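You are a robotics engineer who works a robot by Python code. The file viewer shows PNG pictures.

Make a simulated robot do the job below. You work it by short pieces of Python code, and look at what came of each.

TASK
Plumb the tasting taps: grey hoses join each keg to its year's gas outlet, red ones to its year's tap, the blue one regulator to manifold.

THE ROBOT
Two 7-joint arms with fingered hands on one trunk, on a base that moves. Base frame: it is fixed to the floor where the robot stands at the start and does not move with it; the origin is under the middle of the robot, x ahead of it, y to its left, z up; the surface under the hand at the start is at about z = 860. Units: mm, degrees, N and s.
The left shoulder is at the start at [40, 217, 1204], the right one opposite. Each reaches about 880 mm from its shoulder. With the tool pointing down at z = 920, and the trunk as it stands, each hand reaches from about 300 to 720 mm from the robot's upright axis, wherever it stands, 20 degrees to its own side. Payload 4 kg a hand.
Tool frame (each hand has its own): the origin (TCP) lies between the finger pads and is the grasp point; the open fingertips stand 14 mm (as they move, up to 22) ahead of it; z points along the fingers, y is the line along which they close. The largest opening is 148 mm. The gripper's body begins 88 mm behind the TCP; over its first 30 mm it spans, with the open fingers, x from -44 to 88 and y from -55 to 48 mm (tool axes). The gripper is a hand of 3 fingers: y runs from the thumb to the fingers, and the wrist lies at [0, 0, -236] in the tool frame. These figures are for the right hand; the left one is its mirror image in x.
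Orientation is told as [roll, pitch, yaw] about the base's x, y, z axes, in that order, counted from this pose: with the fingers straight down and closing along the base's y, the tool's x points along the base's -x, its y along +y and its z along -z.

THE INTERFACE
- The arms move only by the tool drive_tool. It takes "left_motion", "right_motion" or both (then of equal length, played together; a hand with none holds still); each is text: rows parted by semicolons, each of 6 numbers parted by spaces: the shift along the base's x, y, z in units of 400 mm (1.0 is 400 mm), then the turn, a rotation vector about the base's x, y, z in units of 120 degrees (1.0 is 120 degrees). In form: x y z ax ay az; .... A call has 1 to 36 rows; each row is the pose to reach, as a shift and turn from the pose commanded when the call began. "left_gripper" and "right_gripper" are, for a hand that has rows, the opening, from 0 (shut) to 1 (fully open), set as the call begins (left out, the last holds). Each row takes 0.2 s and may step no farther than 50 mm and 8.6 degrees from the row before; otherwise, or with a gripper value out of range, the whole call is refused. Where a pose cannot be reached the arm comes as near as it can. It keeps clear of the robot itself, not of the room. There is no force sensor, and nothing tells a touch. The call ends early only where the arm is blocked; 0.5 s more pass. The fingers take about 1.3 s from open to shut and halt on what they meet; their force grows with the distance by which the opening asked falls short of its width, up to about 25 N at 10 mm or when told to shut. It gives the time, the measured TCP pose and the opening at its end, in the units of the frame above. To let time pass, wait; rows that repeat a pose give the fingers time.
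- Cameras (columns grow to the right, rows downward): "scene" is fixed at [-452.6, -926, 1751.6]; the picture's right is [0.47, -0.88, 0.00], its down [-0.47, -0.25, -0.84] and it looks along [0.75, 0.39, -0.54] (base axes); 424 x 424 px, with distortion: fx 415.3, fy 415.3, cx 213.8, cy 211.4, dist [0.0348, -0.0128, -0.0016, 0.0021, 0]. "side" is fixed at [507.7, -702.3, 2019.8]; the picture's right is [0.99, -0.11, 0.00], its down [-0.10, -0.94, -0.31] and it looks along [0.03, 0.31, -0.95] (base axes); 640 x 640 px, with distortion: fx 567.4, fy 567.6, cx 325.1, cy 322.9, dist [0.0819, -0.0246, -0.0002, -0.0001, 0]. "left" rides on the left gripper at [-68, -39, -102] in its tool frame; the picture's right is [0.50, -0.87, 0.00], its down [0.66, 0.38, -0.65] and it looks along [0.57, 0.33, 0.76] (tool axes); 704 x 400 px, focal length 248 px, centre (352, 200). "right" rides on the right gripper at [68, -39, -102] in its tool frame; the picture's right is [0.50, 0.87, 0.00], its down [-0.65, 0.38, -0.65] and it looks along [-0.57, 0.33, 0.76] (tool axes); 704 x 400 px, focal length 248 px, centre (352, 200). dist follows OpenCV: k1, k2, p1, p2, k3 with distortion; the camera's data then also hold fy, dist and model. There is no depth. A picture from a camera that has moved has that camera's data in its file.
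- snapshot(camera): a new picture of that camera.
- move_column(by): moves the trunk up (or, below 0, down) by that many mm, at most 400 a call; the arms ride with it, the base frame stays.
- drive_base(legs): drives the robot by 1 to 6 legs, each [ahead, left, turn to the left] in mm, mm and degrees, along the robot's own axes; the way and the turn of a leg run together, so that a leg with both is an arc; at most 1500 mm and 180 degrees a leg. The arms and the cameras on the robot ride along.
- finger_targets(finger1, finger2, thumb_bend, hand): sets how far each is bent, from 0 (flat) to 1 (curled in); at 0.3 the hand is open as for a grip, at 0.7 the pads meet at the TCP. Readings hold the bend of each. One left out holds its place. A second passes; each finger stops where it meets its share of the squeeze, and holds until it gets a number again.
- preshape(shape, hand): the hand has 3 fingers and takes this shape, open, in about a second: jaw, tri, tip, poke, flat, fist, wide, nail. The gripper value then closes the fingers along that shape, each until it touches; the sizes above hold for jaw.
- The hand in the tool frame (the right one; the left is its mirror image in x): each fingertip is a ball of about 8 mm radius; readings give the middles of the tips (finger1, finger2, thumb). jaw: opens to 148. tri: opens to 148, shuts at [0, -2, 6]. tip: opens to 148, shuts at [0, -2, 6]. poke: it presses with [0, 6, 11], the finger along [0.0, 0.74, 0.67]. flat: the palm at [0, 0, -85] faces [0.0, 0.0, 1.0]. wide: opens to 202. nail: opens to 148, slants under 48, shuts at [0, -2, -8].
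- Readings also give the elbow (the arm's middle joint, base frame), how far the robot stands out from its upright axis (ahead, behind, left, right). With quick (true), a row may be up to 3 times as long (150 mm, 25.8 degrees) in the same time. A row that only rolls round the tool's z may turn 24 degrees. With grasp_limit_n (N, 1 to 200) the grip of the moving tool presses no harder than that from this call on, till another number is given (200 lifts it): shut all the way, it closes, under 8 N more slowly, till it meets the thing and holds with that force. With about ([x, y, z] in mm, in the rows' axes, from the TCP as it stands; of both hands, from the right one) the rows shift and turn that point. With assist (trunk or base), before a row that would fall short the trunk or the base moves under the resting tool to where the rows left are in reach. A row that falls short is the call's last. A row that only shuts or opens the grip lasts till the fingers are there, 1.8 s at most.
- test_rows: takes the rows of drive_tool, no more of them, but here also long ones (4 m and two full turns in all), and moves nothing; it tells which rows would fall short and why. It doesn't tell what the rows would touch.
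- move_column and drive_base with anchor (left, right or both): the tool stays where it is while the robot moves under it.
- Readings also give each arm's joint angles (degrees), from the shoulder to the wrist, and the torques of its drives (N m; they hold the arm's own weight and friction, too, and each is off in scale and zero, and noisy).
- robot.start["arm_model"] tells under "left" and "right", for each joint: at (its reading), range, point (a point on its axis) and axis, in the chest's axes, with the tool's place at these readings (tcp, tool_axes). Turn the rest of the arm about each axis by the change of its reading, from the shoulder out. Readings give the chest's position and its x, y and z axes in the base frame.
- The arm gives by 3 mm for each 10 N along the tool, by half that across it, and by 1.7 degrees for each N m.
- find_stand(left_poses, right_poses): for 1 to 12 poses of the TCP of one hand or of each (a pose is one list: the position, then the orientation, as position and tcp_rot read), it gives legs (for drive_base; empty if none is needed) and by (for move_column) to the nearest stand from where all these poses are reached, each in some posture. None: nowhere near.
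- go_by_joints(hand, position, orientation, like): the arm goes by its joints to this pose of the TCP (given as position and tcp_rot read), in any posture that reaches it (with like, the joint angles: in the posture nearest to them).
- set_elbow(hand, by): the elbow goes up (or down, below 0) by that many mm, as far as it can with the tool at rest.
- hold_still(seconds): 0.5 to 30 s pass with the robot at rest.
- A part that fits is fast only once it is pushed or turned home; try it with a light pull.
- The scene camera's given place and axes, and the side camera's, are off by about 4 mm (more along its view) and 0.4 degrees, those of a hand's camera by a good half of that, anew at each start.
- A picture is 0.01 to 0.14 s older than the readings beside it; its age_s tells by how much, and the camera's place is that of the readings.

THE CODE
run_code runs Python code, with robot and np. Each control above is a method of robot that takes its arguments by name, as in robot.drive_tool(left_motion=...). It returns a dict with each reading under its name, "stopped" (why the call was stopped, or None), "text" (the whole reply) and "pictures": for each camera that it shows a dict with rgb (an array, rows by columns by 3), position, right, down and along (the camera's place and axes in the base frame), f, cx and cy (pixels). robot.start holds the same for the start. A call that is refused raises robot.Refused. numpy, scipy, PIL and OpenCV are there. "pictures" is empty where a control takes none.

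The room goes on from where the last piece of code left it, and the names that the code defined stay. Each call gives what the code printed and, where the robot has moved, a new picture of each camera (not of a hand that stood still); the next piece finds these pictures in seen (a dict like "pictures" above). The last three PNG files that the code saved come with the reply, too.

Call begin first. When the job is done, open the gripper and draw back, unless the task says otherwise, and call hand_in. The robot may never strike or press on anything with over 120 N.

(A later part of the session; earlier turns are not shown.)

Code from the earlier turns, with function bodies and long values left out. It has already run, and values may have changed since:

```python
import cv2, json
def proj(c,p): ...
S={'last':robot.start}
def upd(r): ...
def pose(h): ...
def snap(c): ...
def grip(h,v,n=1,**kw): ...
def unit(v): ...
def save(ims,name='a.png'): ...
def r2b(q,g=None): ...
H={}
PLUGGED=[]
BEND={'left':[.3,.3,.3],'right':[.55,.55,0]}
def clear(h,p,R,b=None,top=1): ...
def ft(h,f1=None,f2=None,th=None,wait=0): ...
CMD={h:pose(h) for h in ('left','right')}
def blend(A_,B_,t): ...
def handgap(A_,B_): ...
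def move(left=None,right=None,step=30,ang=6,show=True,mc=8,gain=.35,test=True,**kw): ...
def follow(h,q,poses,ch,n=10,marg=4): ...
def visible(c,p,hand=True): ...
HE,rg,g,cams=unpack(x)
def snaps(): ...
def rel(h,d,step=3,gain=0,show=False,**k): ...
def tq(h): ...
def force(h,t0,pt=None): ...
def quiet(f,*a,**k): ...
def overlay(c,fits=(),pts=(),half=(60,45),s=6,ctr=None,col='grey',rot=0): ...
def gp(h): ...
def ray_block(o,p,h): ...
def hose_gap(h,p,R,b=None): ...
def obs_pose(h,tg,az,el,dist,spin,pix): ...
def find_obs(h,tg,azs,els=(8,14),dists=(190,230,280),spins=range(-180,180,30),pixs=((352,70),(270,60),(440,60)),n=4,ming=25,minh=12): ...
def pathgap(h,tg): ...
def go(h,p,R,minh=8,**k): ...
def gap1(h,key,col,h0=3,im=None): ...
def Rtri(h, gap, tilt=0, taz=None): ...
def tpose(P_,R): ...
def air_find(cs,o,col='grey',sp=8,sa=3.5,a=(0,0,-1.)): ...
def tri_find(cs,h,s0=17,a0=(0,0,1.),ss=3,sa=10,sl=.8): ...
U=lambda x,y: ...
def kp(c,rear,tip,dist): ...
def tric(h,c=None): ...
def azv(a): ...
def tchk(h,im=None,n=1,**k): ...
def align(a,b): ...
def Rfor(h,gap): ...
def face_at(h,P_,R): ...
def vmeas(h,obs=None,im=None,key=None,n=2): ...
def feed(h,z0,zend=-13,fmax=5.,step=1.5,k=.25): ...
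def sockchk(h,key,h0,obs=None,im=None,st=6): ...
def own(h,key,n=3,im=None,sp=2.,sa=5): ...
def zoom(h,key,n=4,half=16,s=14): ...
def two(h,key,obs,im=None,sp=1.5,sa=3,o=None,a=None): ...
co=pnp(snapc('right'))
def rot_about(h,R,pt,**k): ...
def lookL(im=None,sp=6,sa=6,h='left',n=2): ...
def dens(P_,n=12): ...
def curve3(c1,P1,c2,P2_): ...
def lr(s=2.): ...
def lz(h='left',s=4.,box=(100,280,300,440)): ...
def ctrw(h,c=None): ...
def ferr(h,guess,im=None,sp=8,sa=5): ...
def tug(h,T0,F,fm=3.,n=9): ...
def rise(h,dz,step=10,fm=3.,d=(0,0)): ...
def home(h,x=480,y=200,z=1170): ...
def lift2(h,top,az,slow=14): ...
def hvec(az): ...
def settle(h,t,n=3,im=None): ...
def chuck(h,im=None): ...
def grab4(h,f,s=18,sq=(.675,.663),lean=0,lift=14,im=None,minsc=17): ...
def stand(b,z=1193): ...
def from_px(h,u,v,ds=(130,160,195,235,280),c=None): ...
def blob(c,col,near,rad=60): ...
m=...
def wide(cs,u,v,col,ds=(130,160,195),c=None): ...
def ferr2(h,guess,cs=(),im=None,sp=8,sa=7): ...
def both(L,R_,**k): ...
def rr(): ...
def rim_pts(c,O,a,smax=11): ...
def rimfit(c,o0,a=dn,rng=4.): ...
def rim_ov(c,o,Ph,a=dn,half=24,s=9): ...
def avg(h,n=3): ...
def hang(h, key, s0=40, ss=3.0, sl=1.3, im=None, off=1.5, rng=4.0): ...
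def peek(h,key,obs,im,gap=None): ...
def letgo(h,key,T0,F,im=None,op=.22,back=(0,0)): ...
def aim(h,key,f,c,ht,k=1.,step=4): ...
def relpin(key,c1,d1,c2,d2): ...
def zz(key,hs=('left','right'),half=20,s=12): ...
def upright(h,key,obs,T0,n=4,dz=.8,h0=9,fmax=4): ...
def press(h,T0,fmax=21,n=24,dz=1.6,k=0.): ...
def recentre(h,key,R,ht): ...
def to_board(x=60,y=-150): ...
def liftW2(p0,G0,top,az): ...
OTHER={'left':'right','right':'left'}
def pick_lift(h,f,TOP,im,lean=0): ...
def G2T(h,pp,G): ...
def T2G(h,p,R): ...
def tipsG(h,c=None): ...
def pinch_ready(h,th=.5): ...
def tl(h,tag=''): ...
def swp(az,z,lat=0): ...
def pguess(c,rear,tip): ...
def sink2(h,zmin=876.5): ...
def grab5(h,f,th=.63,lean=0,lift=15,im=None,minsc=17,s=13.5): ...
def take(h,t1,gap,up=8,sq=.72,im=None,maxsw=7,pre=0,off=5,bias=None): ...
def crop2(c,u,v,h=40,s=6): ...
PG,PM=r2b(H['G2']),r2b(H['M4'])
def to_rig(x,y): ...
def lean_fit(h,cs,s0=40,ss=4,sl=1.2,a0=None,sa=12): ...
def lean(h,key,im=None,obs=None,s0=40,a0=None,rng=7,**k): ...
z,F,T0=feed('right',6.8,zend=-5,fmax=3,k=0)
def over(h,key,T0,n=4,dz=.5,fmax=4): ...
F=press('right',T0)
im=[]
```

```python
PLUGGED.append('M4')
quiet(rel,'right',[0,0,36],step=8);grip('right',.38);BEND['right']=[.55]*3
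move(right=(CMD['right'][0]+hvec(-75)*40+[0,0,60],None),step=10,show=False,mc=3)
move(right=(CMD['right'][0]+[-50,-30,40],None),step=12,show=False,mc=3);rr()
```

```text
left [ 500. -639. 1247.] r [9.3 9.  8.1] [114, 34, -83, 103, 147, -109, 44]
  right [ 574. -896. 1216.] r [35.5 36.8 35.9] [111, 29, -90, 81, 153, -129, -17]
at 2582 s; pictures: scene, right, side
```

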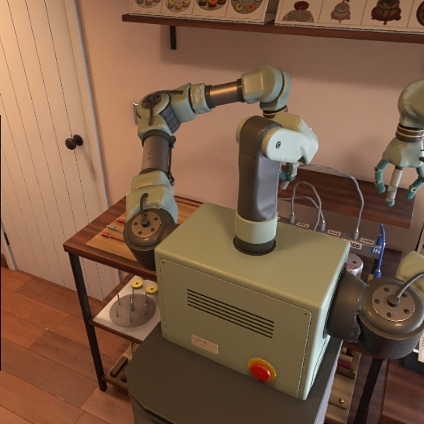

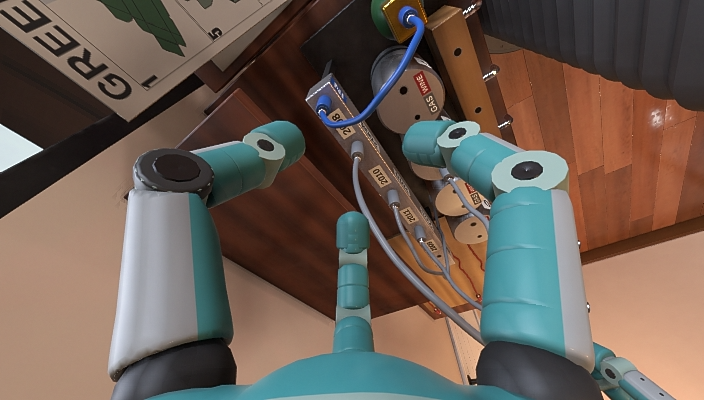

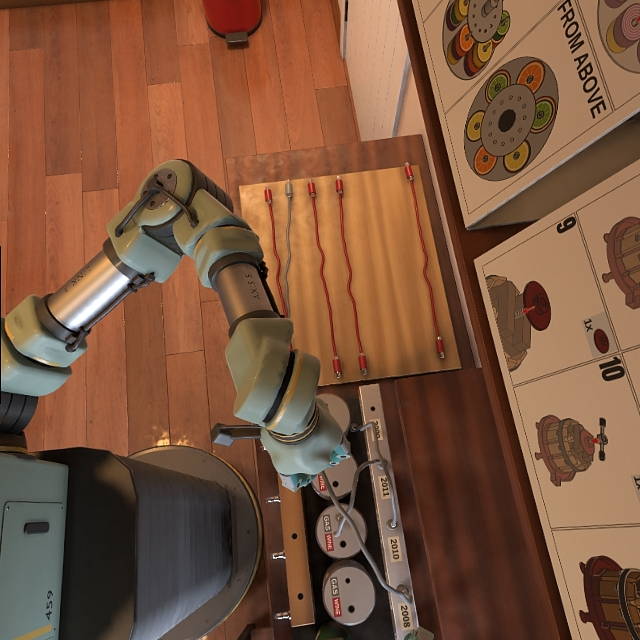

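```python
RL=Rtri('left',-67,12,150)
move(left=tpose(PG+[0,-12,150],RL),step=8,show=False);
move(left=tpose(PG+[0,-12,78],RL),step=6,show=False);upd(robot.hold_still(seconds=.5));rr()
c=avg('left');save([overlay(c,pts=[PG],half=(40,40),s=7,ctr=(360,140))])
res=find_obs('right',PG+[0,0,12],azs=(-170,-155,-140,-125,-110),els=(10,16))
```

```text
left [ 523. -629. 1086.] r [9.7 9.  8.7] [97, 34, -88, 113, 120, -103, 45]
  right [ 574. -896. 1216.] r [35.5 36.8 35.9] [112, 28, -90, 80, 154, -129, -17]
at 2588 s; pictures: scene, left, side, a.png
```

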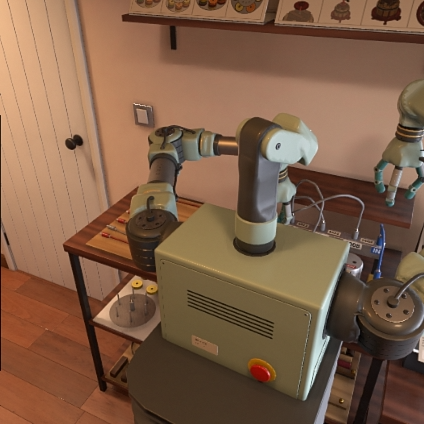

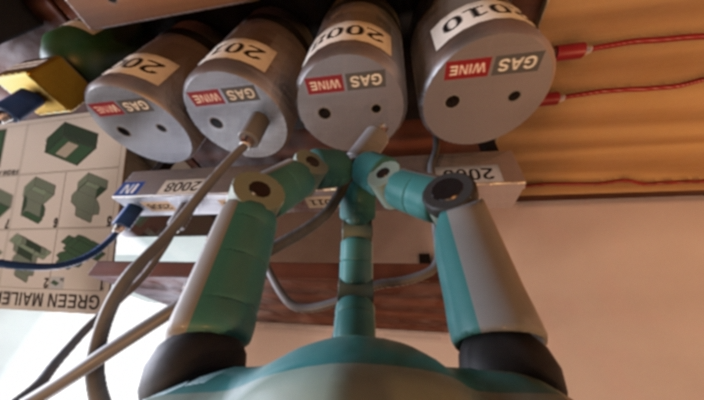

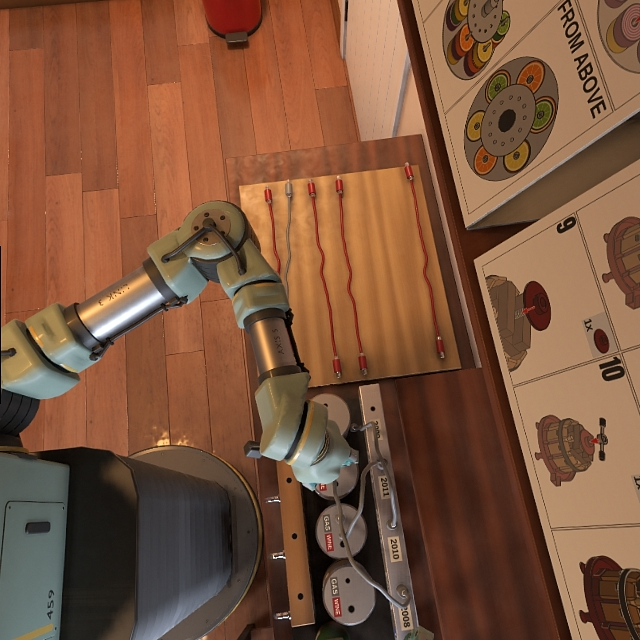

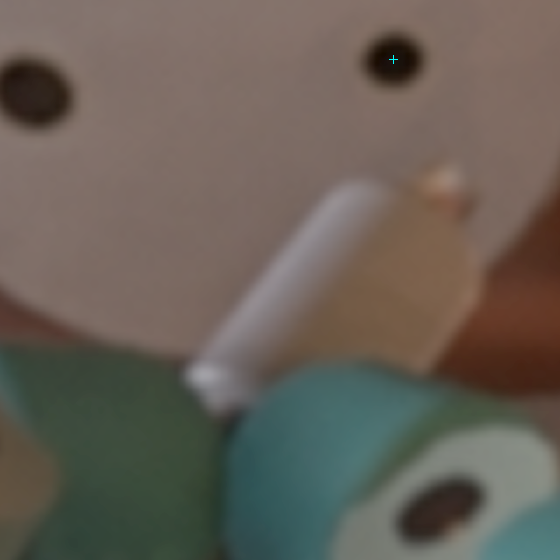

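```python
cs_=snaps();cl=avg('left')
a=cv2.resize(cs_['rgb'][380:640,260:440],None,fx=3.5,fy=3.5,interpolation=cv2.INTER_CUBIC)
b=cv2.resize((255*(cl['rgb'][0:330,380:620]/255.)**.7).astype(np.uint8),None,fx=2.7,fy=2.7,interpolation=cv2.INTER_CUBIC)
save([a,b]);print(proj(cl,r2b(H['G1'])),proj(cl,r2b(H['W1'])),proj(cs_,r2b(H['G1'])))
```

```text
[514.18  95.43] [452.14 101.08] [323.01 405.8 ]
at 2588 s; pictures: a.png
```

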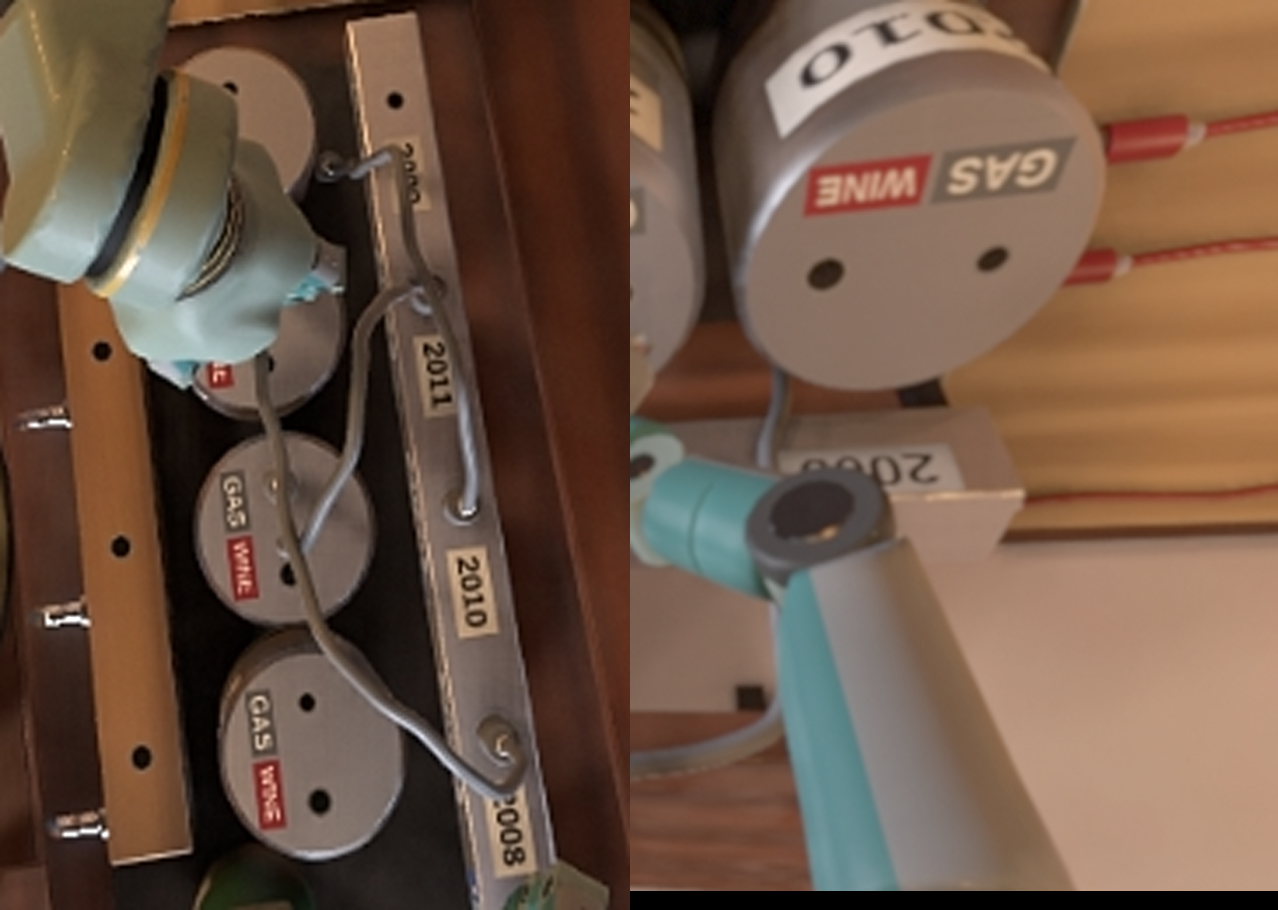

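```python
PLUGGED.remove('G1')
import collections
def why(h,tg,azs,els=(10,16,24),dists=(190,230,280),spins=range(-180,180,30),pixs=((352,70),(270,60),(440,60))):
    o=OTHER[h];cnt=collections.Counter()
    for az in azs:
      for el in els:
        for dist in dists:
          for spin in spins:
            for pix in pixs:
                p,R=obs_pose(h,tg,az,el,dist,spin,pix);cp_=p+R@HE[h][0]
                if clear(h,p,R)[0]<12: cnt[az,'clear']+=1
                elif hose_gap(h,p,R)<12: cnt[az,'hose']+=1
                elif (handgap((p,R),CMD[o]) if h=='left' else handgap(CMD[o],(p,R)))<25: cnt[az,'hand']+=1
                elif ray_block(cp_,tg,o)<1: cnt[az,'ray']+=1
                elif not visible(dict(position=cp_),tg): cnt[az,'vis']+=1
                else: cnt[az,'ok']+=1
    print(sorted(cnt.items()))
why('right',PG+[0,0,12],(-170,-150,-130,-110))
import glob,os;print(sorted([(os.path.getmtime(f),f) for f in glob.glob('*.png')])[-10:])
```

```text
[((-170, 'clear'), 324), ((-150, 'clear'), 324), ((-130, 'clear'), 270), ((-130, 'hose'), 7), ((-130, 'ok'), 47), ((-110, 'clear'), 180), ((-110, 'hand'), 3), ((-110, 'hose'), 45), ((-110, 'ok'), 96)]
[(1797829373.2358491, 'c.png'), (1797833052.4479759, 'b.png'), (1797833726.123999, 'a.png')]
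at 2588 s; pictures: none, as the robot has not moved
```

```python
res=find_obs('right',PG+[0,0,12],azs=(25,40,55,70),els=(10,16))
```

```text
(40, 16, 190, 150, (270, 60)) [ 431.46 -616.62 1064.23] [  66.   14.  -84.  138.   55. -106.    3.] hose 72
(25, 10, 190, 150, (270, 60)) [ 430.93 -594.16 1056.51] [  74.    1. -100.  134.   57. -130.   41.] hose 86
(25, 16, 190, 120, (270, 60)) [ 425.06 -593.29 1032.18] [  86.  -10. -109.  128.   79. -136.   36.] hose 94
(40, 10, 190, 150, (270, 60)) [ 428.22 -619.33 1056.51] [  62.   16.  -87.  140.   42. -102.    1.] hose 74
at 2588 s; pictures: none, as the robot has not moved
```

```python
x=res[0];po,Ro=x[6],x[7]
mid=blend(CMD['right'],(po,Ro),.45)[1]
go('right',[440,-850,1190],mid,step=20)
go('right',po+[-15,-70,25],Ro,step=20);go('right',po,Ro,step=12)
co=avg('right');cl=avg('left');m=ctrw('left',cl)
save([overlay(co,pts=[PG,m],half=(50,60),s=5,ctr=proj(co,PG+[0,0,40]))])
```

```text
Traceback (most recent call last):
  File "code332", line 4, in <module>
    go('right',po+[-15,-70,25],Ro,step=20);go('right',po,Ro,step=12)
    ~~^^^^^^^^^^^^^^^^^^^^^^^^^^^^^^^^^^^^
  File "code68", line 6, in go
    k.setdefault('show',False);k.setdefault('ang',7);return move(**{h:(p,R)},**k)
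                                                            ~~~~^^^^^^^^^^^^^^^^^
  File "code16", line 79, in move
    if 'short' in t and 'no row' not in t.lower() and 'none' not in t.lower(): raise RuntimeError(t[:900])
                                                                               ^^^^^^^^^^^^^^^^^^^^^^^^^^^
RuntimeError: right hand would fall short: row 5, 6, 7, 8, 9, 10 (row 5: joint 4 at its end (1 is at the shoulder); short by 19.0 mm and 4.0 degrees; the last pose is in reach with the trunk moved by -200.0 mm; with assist the robot looks for a place from which the rows are in reach)
right fingertips at the last pose, as now bent (base frame): [[397.0, -686.0, 1058.0], [415.0, -655.0, 1109.0], [448.0, -705.0, 1090.0]]
at 2591 s; pictures: scene, right, side
```

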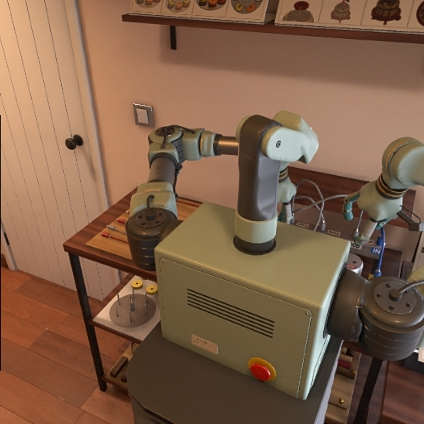

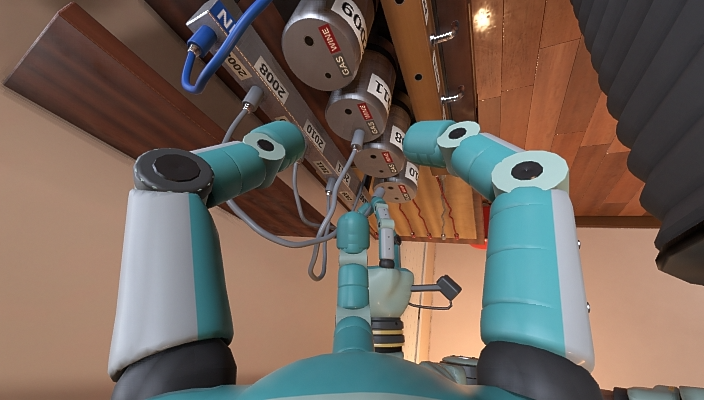

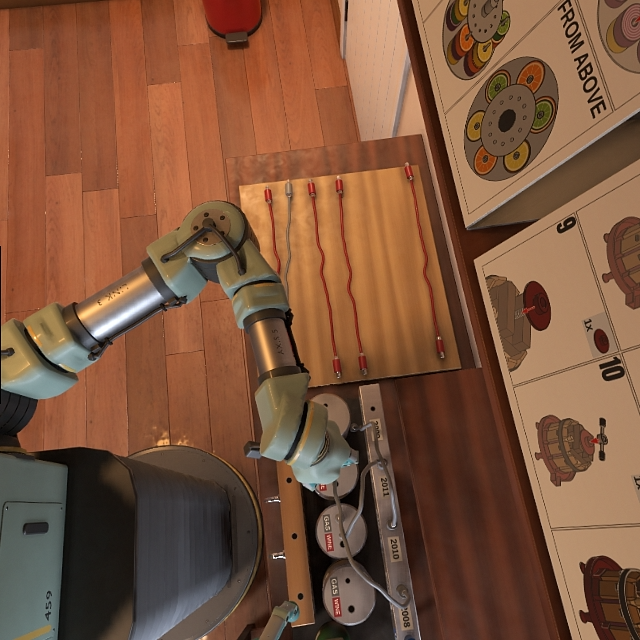

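```python
q0=S['last']['right_joint angles'];print(np.round(q0))
for w,b in (([450,-720,1120],.4),([445,-690,1090],.5),([440,-660,1070],.7),([450,-740,1090],.3)):
    W=(np.array(w,float),blend(CMD['right'],(po,Ro),b)[1]);q,e=follow('right',q0,[W,(po,Ro)],None)
    print(w,np.round(q),round(e,1),pathgap('right',W),clear('right',*W),round(handgap(CMD['left'],W)))
print(follow('right',q0,[(po,Ro)],None),pathgap('right',(po,Ro)))
```

```text
[ 102.   45.  -72.  134.  128. -106.   -3.]
[450, -720, 1120] [  67.   14.  -85.  138.   54. -105.    4.] 0.0 55 (82.1, 'plugG3', 'f3_2') 22
[445, -690, 1090] [  67.   14.  -85.  138.   54. -105.    4.] 0.0 47 (56.8, 'plugG3', 'f3_2') 23
[440, -660, 1070] [  67.   14.  -85.  138.   54. -105.    4.] 5.8 48 (52.7, 'plugG3', 'f3_1') 24
[450, -740, 1090] [  67.   14.  -85.  138.   55. -105.    3.] 0.1 64 (70.3, 'plugG3', 'f3_2') 32
(array([  66.8 ,   14.01,  -84.88,  137.86,   54.48, -104.88,    3.48]), np.float64(13.502059307293214)) 56
at 2591 s; pictures: none, as the robot has not moved
```

```python
go('right',[450,-740,1090],blend(CMD['right'],(po,Ro),.3)[1],step=20);go('right',po,Ro,step=15)
co=avg('right');cl=avg('left');m=ctrw('left',cl)
save([overlay(co,pts=[PG,m],half=(50,60),s=5,ctr=proj(co,PG+[0,0,40]))])
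```

```text
at 2595 s; pictures: scene, right, side, a.png
```

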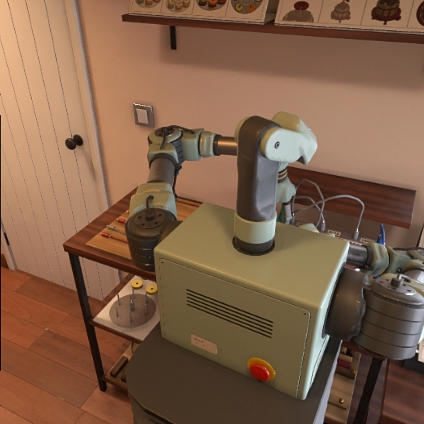

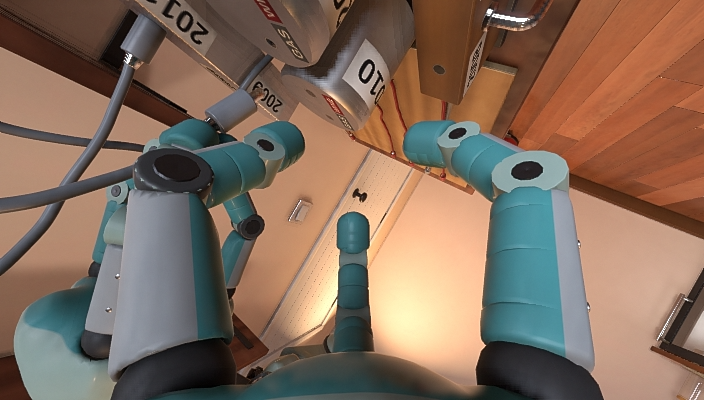

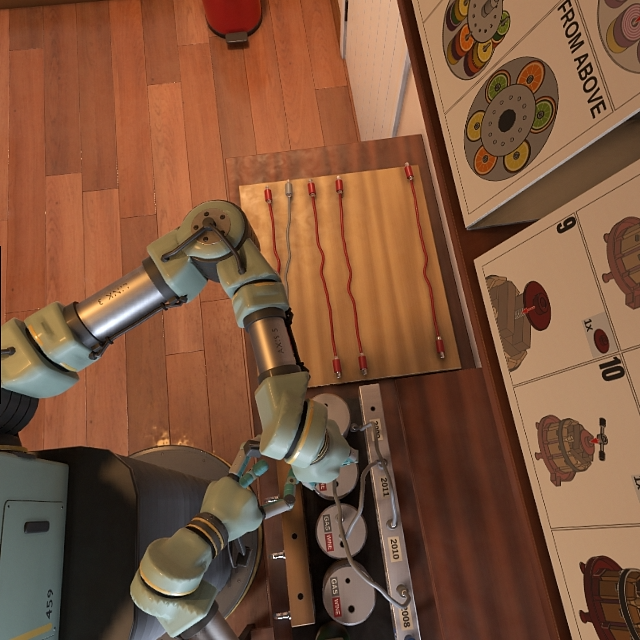

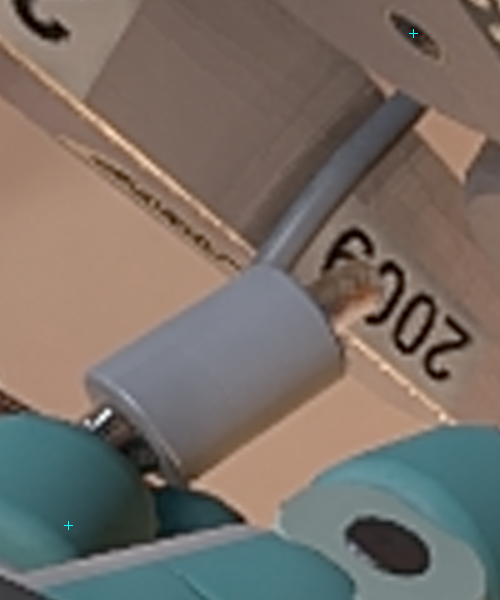

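```python
b=relpin('G2',cl,np.array([7.7,18.5]),co,np.array([-9.6,50]))+PG;a=unit(b-m);print(a,np.linalg.norm(b-m))
im=[];c,f,e=two('left','G2','right',im,o=b-a*9.8,a=a,sp=1,sa=3);save(im)
```

```text
ball [-6.   6.7 30.5] [0.9 0.9]
[-0.    0.35 -0.93] 48.605339982645745
   G2 tip [-5.1  6.9 27.7] a [ 0.01  0.43 -0.9 ] sc 21 s 39.0 lat [-1.1  2.8  1.9] holes 6 4 [[-9, 4, 6], [9, 2, 5], [0, -9, 6]]
at 2595 s; pictures: a.png
```

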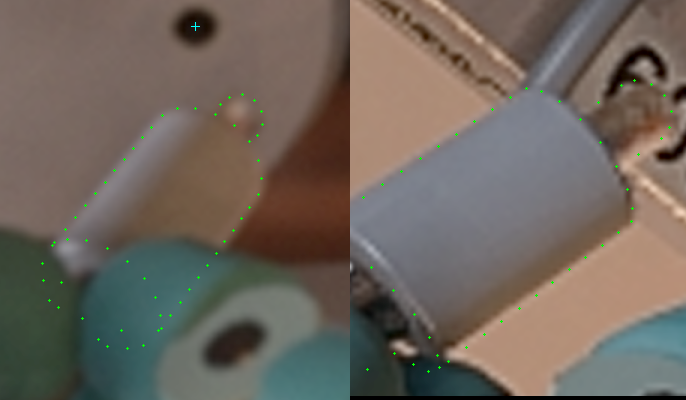

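```python
quiet(rel,'left',[5.5,-6.8,-22],step=4);upd(robot.hold_still(seconds=.5))
im=[];c,f,e=two('left','G2','right',None,sp=1,sa=3);cs,im=zz('G2',half=20,s=12);save(im)
```

```text
G2 tip [ 2.3 -2.3  7.5] a [ 0.    0.45 -0.9 ] sc 18 s 36.4 lat [-0.2  4.9  3.3] holes 6 0 [[-9, 4, 6], [9, 2, 5], [0, -9, 6]]
at 2597 s; pictures: scene, left, side, a.png
```

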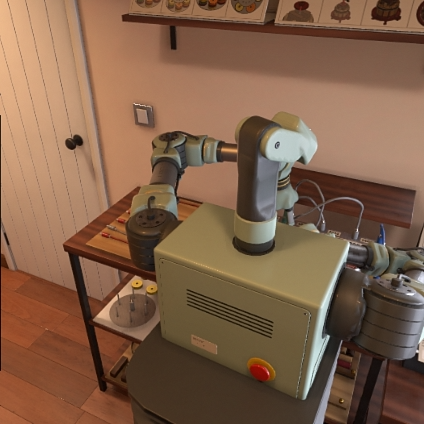

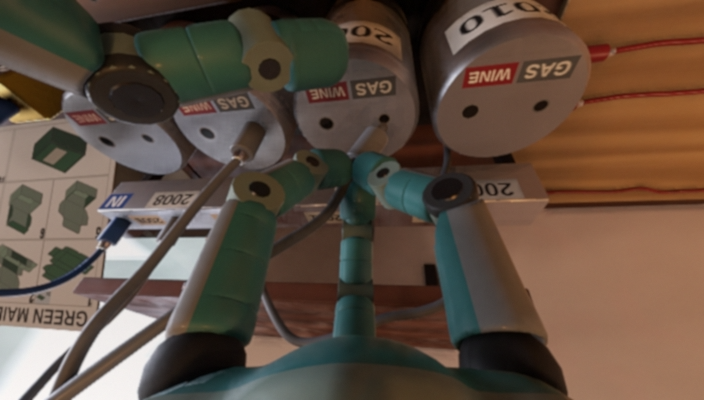

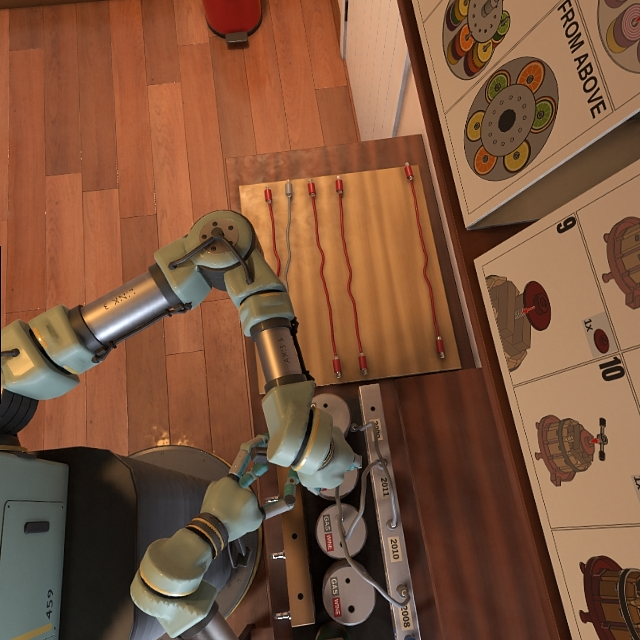

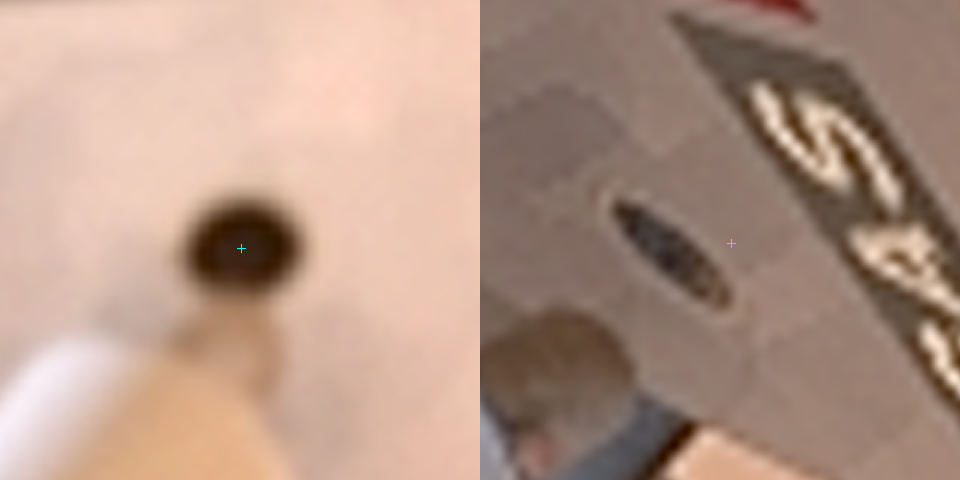

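```python
b=relpin('G2',cs[0],np.array([-1.25,9.4]),cs[1],np.array([-8.7,10.4]));print(round(handgap(CMD['left'],CMD['right'])))
```

```text
ball [ 1.1 -0.7  8.7] [0.1 0.1]
14
at 2597 s; pictures: none, as the robot has not moved
```

```python
Lf=(CMD['left'][0]+[0,20,-25],CMD['left'][1])
for d in ([0,-20,-10],[-10,-20,0],[0,-25,-20],[0,-10,-25]):
    T=(CMD['right'][0]+d,CMD['right'][1]);print(d,round(handgap(CMD['left'],T)),round(handgap(Lf,T)),clear('right',*T),round(follow('right',S['last']['right_joint angles'],[T],None)[1],1))
```

```text
[0, -20, -10] 20 8 (44.2, 'keg', 'f3_2') 0.0
[-10, -20, 0] 19 8 (57.7, 'keg', 'f3_2') 9.1
[0, -25, -20] 30 18 (36.5, 'keg', 'f3_2') 0.0
[0, -10, -25] 34 14 (30.4, 'keg', 'f3_2') 0.0
at 2597 s; pictures: none, as the robot has not moved
```

```python
move(right=(CMD['right'][0]+[0,-28,-25],None),step=10,show=False)
quiet(rel,'left',[-1.1,.7,0]);z,F,T0=feed('left',5.5,zend=-4.5,fmax=3,k=0)
cs,im=zz('G2',half=24,s=10);save(im);print([c.get('nh') for c in cs])
```

```text
[(4.0, [-0.4, 0.5, 0.6]), (2.5, [-0.3, 0.3, 0.5]), (1.0, [-0.2, 0.3, 0.3]), (-0.5, [0.4, -0.2, -0.8]), (-2.0, [-0.2, 0.1, 0.6]), (-3.5, [0.1, -0.7, 1.2]), (-4.5, [-0.5, -0.3, 2.6])]
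no holes
[4, None]
at 2603 s; pictures: scene, right, left, side, a.png
```

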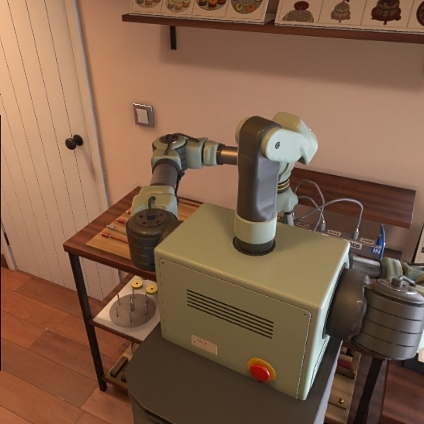

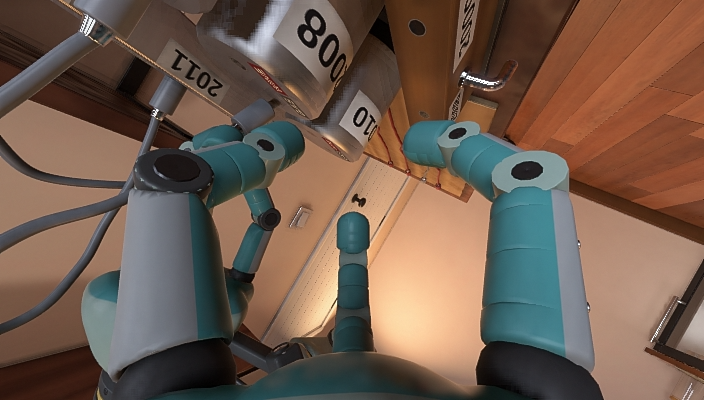

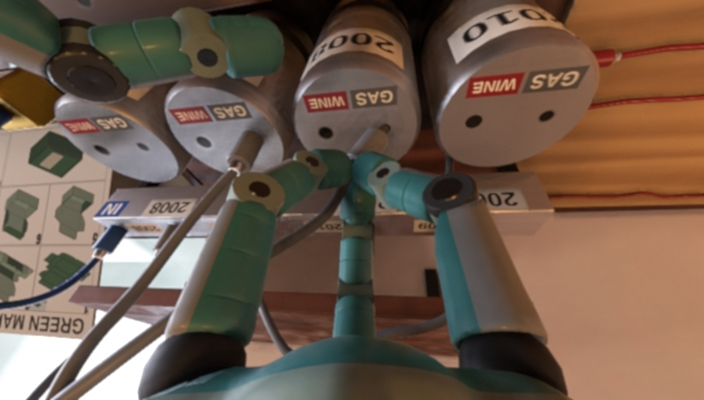

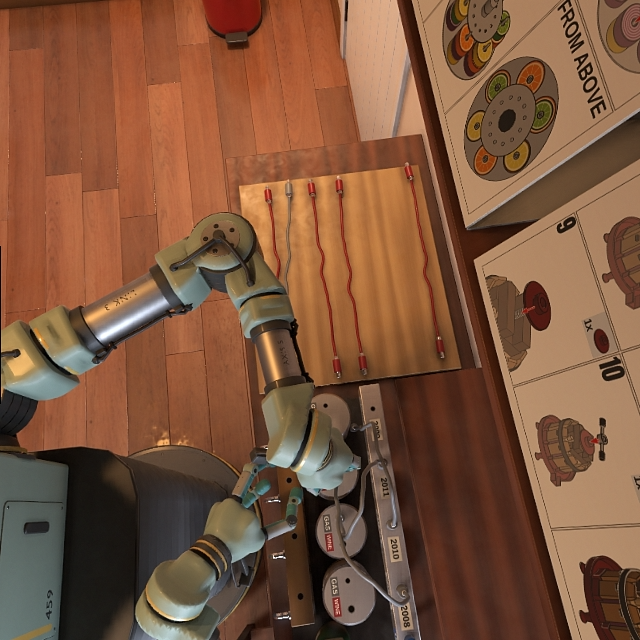

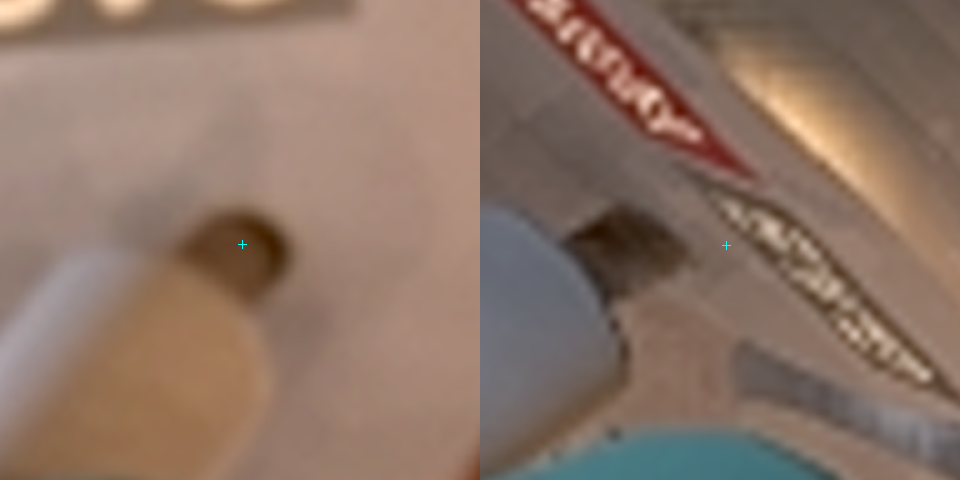

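```python
over('left','G2',T0,n=7,dz=-.1)
cs,im=zz('G2',half=34,s=7);save(im);rr();print(ctrw('left',cs[0])-PG)
```

```text
over [ 0.3 18.6 -0. ] ht 44.7
   [[0.2, -1.5, 2.4], [0.4, -1.7, 2.2], [0.4, -1.6, 3.5], [0.7, -1.5, 3.3], [0.5, -1.2, 3.4], [0.0, -0.9, 4.2], [0.5, -0.9, 3.3]]
  left [ 528. -618. 1057.] r [9.4 9.  8.2] [93, 35, -87, 113, 116, -102, 43]
  right [ 435. -642. 1036.] r [35.5 36.8 35.9] [64, 19, -85, 141, 51, -103, 0]
[-1.21 -0.77 46.19]
at 2607 s; pictures: scene, left, side, a.png
```

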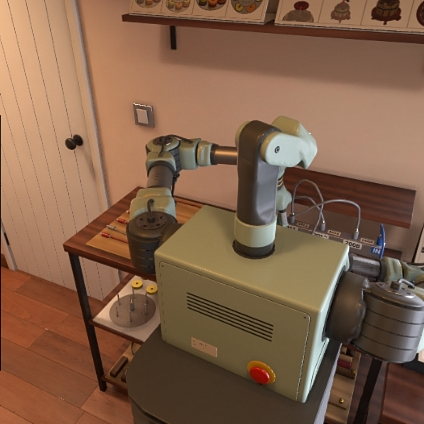

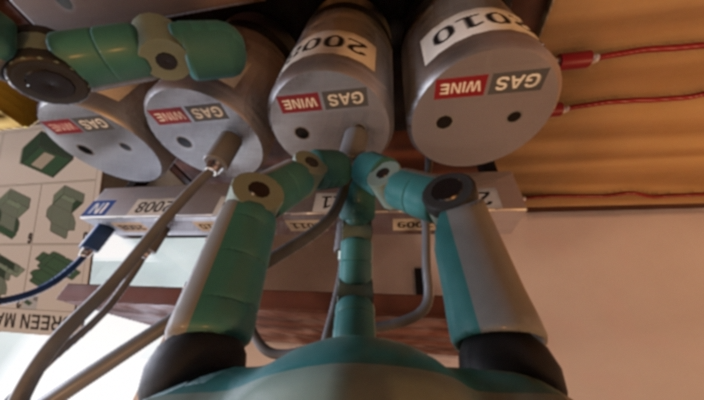

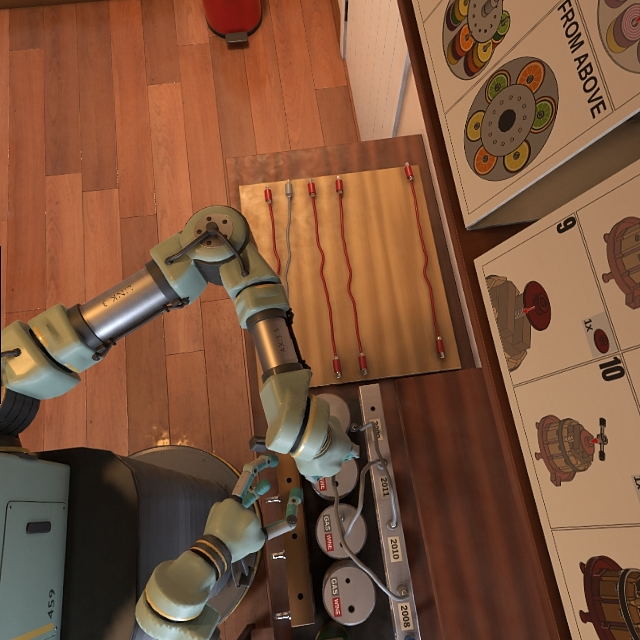

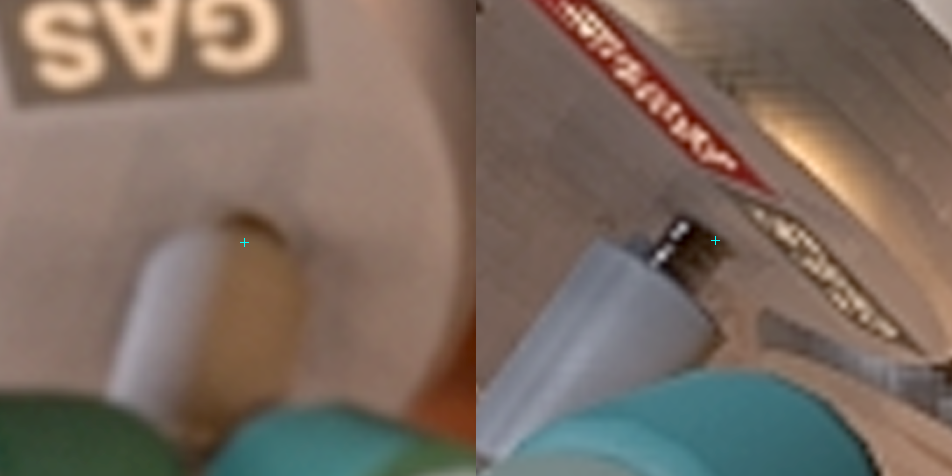

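```python
ft('left',.63,.63,.625);BEND['left']=[.63]*3
recentre('left','G2',Rtri('left',-67,0),44.5);T0=tq('left')
im=[];peek('left','G2','right',im)
ft('left',.70,.70,.695);BEND['left']=[.68]*3;peek('left','G2','right',im);save(im)
```

```text
recentre [ 4.2 -0.1  1.7] 5
  ctr [-1.5  0.5 43.7] [[-18, 10, 5], [19, 12, 5], [-1, -23, 6]]
  ctr [-1.2  0.4 43.8] [[-9, 7, 7], [8, 4, 6], [0, -12, 6]]
no holes
at 2611 s; pictures: scene, left, side, a.png
```

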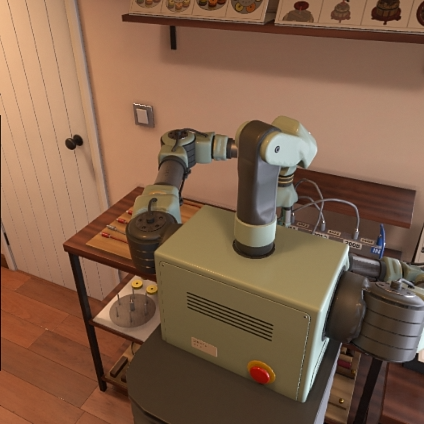

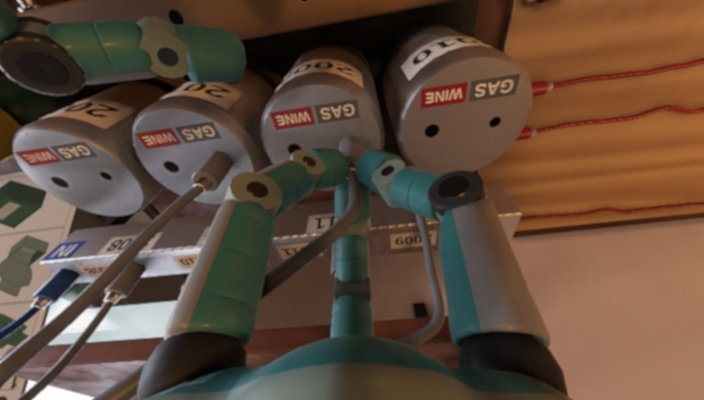

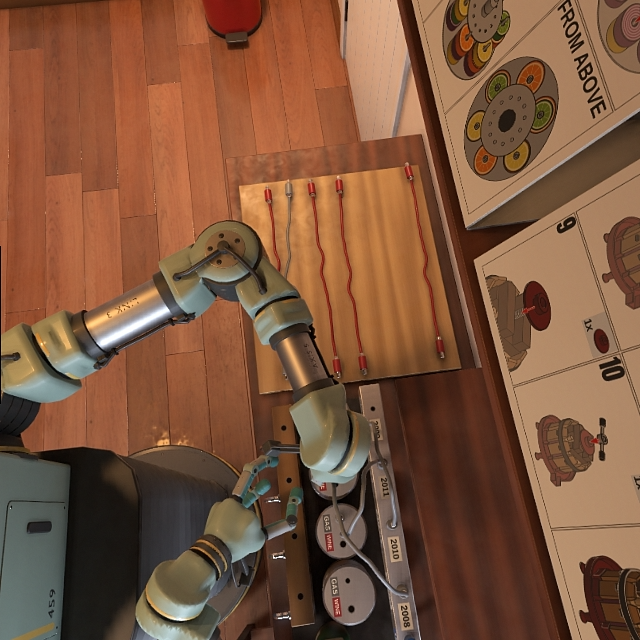

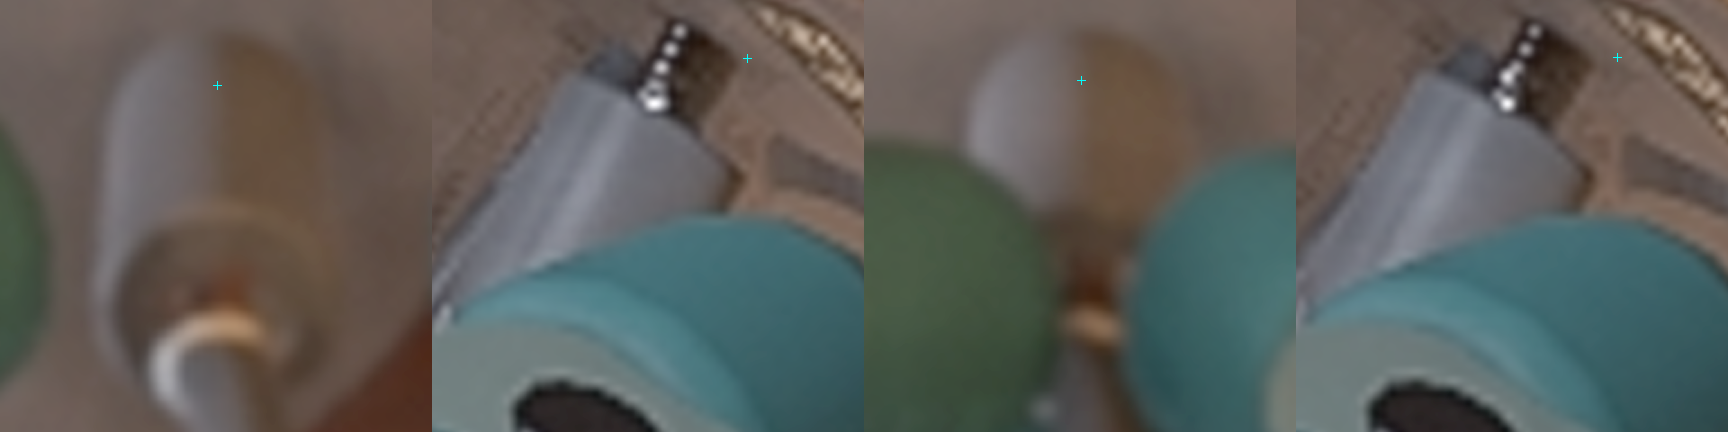

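```python
F=press('left',T0,fmax=23);im=[];peek('left','G2','right',im);c,f=letgo('left','G2',T0,F,im);peek('left','G2','right',im);save(im)
```

```text
press [2.4, 3.0, 4.0, 3.7, 6.1, 5.9, 8.8, 10.4, 9.4, 8.9, 11.4, 14.6, 15.2, 19.8, 22.5, 24.3] lat [-1.9  0.9]
  ctr [ 0.  -2.4 32.9] [[-6, 4, 6], [8, 4, 7], [0, -11, 7]]
  pull [10.4, 8.5, 6.3, 3.0, 0.3, -1.4, -3.9]
   G2 gap 2.5 x [ 0.08  0.11  2.53  1.34 -0.89] sc 21.3 holes 3 [-2.89  0.25 -1.5 ]
  ctr [ 0.  -1.  47.4] [[-21, 12, 6], [22, 12, 6], [0, -24, 6]]
at 2631 s; pictures: scene, left, side
```

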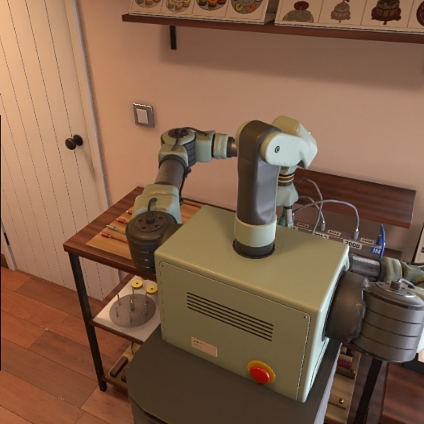

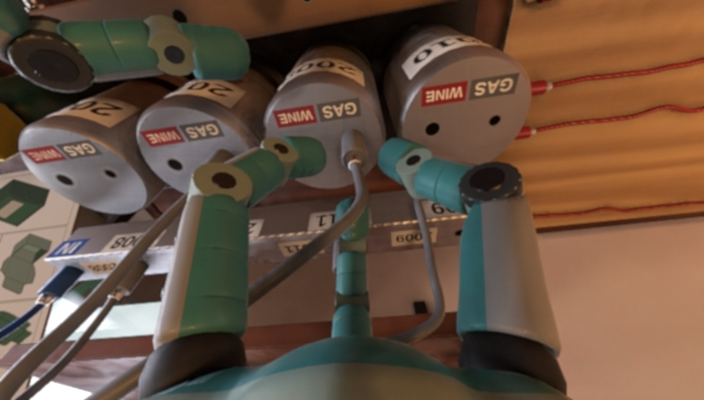

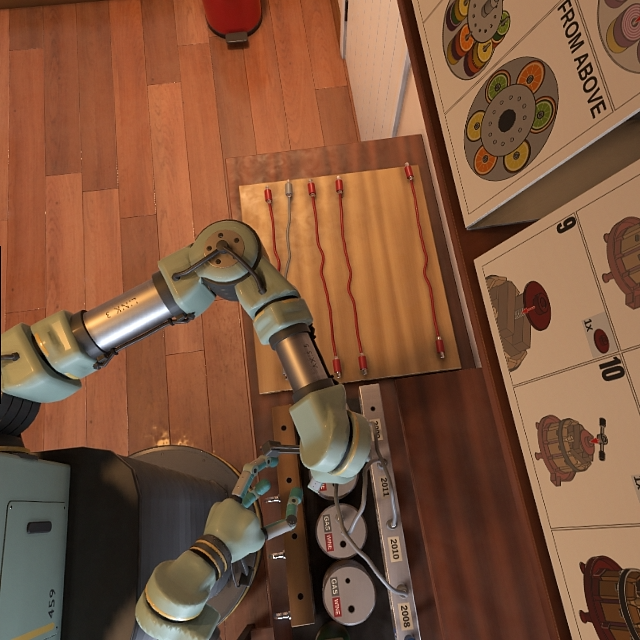

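```python
save([im[1],im[4]]);co=avg('right',3);save([overlay(co,half=(60,50),s=8,ctr=(230,80))],'b.png')
```

```text
at 2631 s; pictures: a.png, b.png
```

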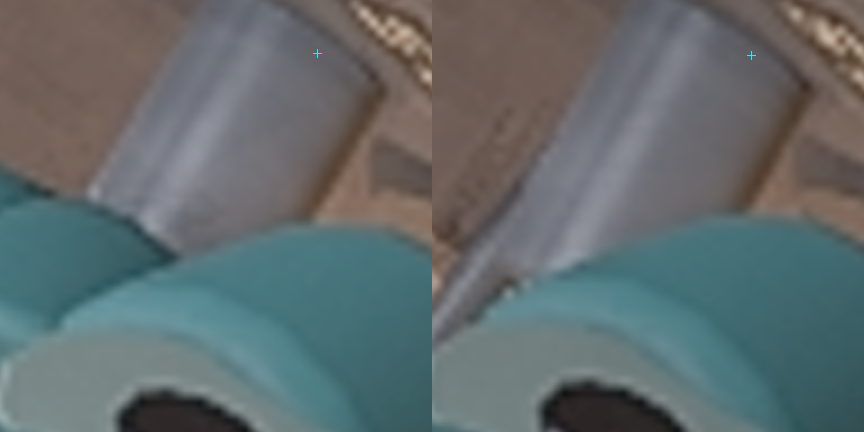

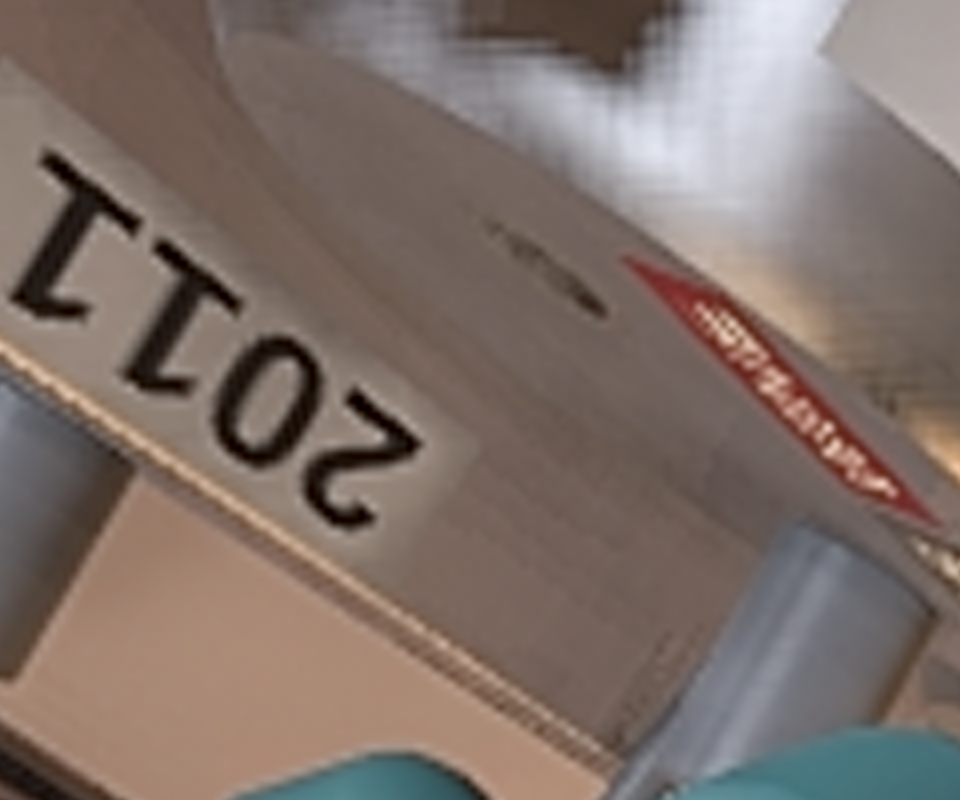

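```python
PLUGGED.append('G2')
grip('left',.38);BEND['left']=[.55]*3;quiet(rel,'left',[0,0,25],step=8)
move(left=(CMD['left'][0]+hvec(135)*55+[0,0,55],None),step=10,show=False,mc=3)
move(left=(CMD['left'][0]+[-20,40,40],None),step=12,show=False,mc=3);rr()
```

```text
left [ 468. -540. 1176.] r [35.7 35.8 35.7] [115, 42, -94, 111, 151, -117, 42]
  right [ 435. -641. 1035.] r [35.5 36.8 35.9] [64, 19, -85, 141, 51, -103, 0]
at 2637 s; pictures: scene, left, side
```

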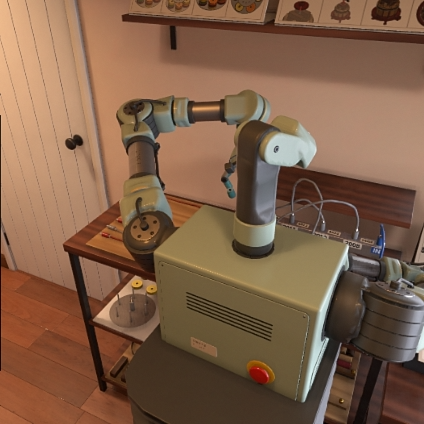

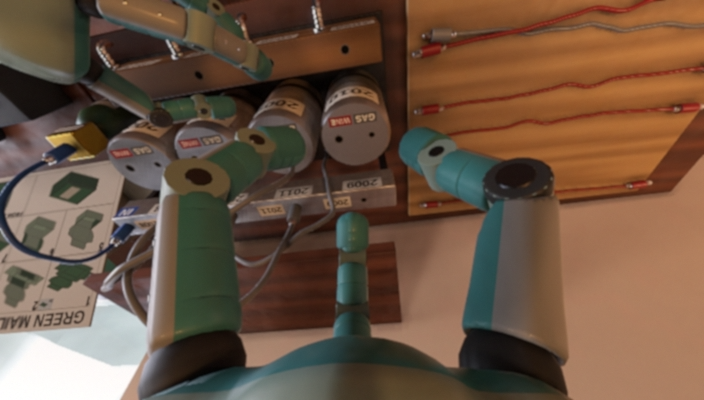

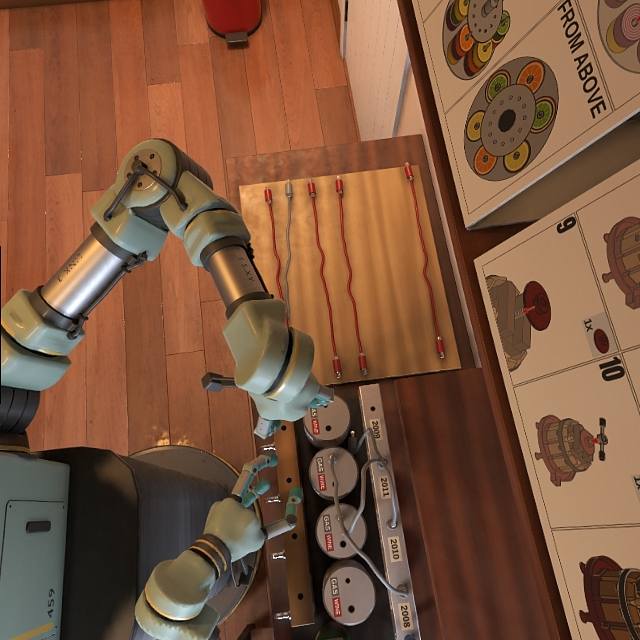

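```python
move(left=tpose([560,-440,1150],Rtri('left',-100,25)),step=14,show=False,mc=5)
cs_=snaps();cl=avg('left');csc=snap('scene')
def grid(c,box,s,g=.75):
    x=c['rgb'][box[0]:box[1],box[2]:box[3]];x=cv2.resize((255*(x/255.)**g).astype(np.uint8),None,fx=s,fy=s,interpolation=cv2.INTER_CUBIC)
    for v in range((box[0]+19)//20*20,box[1],20): cv2.putText(x,str(v),(0,int((v-box[0]+.5)*s)+4),0,.4,(0,255,255),1);cv2.line(x,(28,int((v-box[0]+.5)*s)),(36,int((v-box[0]+.5)*s)),(0,255,255),1)
    for u in range((box[2]+19)//20*20,box[3],20): cv2.putText(x,str(u),(int((u-box[2]+.5)*s)-12,10),0,.4,(0,255,255),1);cv2.line(x,(int((u-box[2]+.5)*s),12),(int((u-box[2]+.5)*s),20),(0,255,255),1)
    return x
save([grid(cs_,(390,550,300,420),5),grid(csc,(165,260,260,370),6)]);save([grid(cl,(0,400,200,500),2.4)],'b.png')
```

```text
at 2640 s; pictures: scene, left, side, a.png, b.png
```

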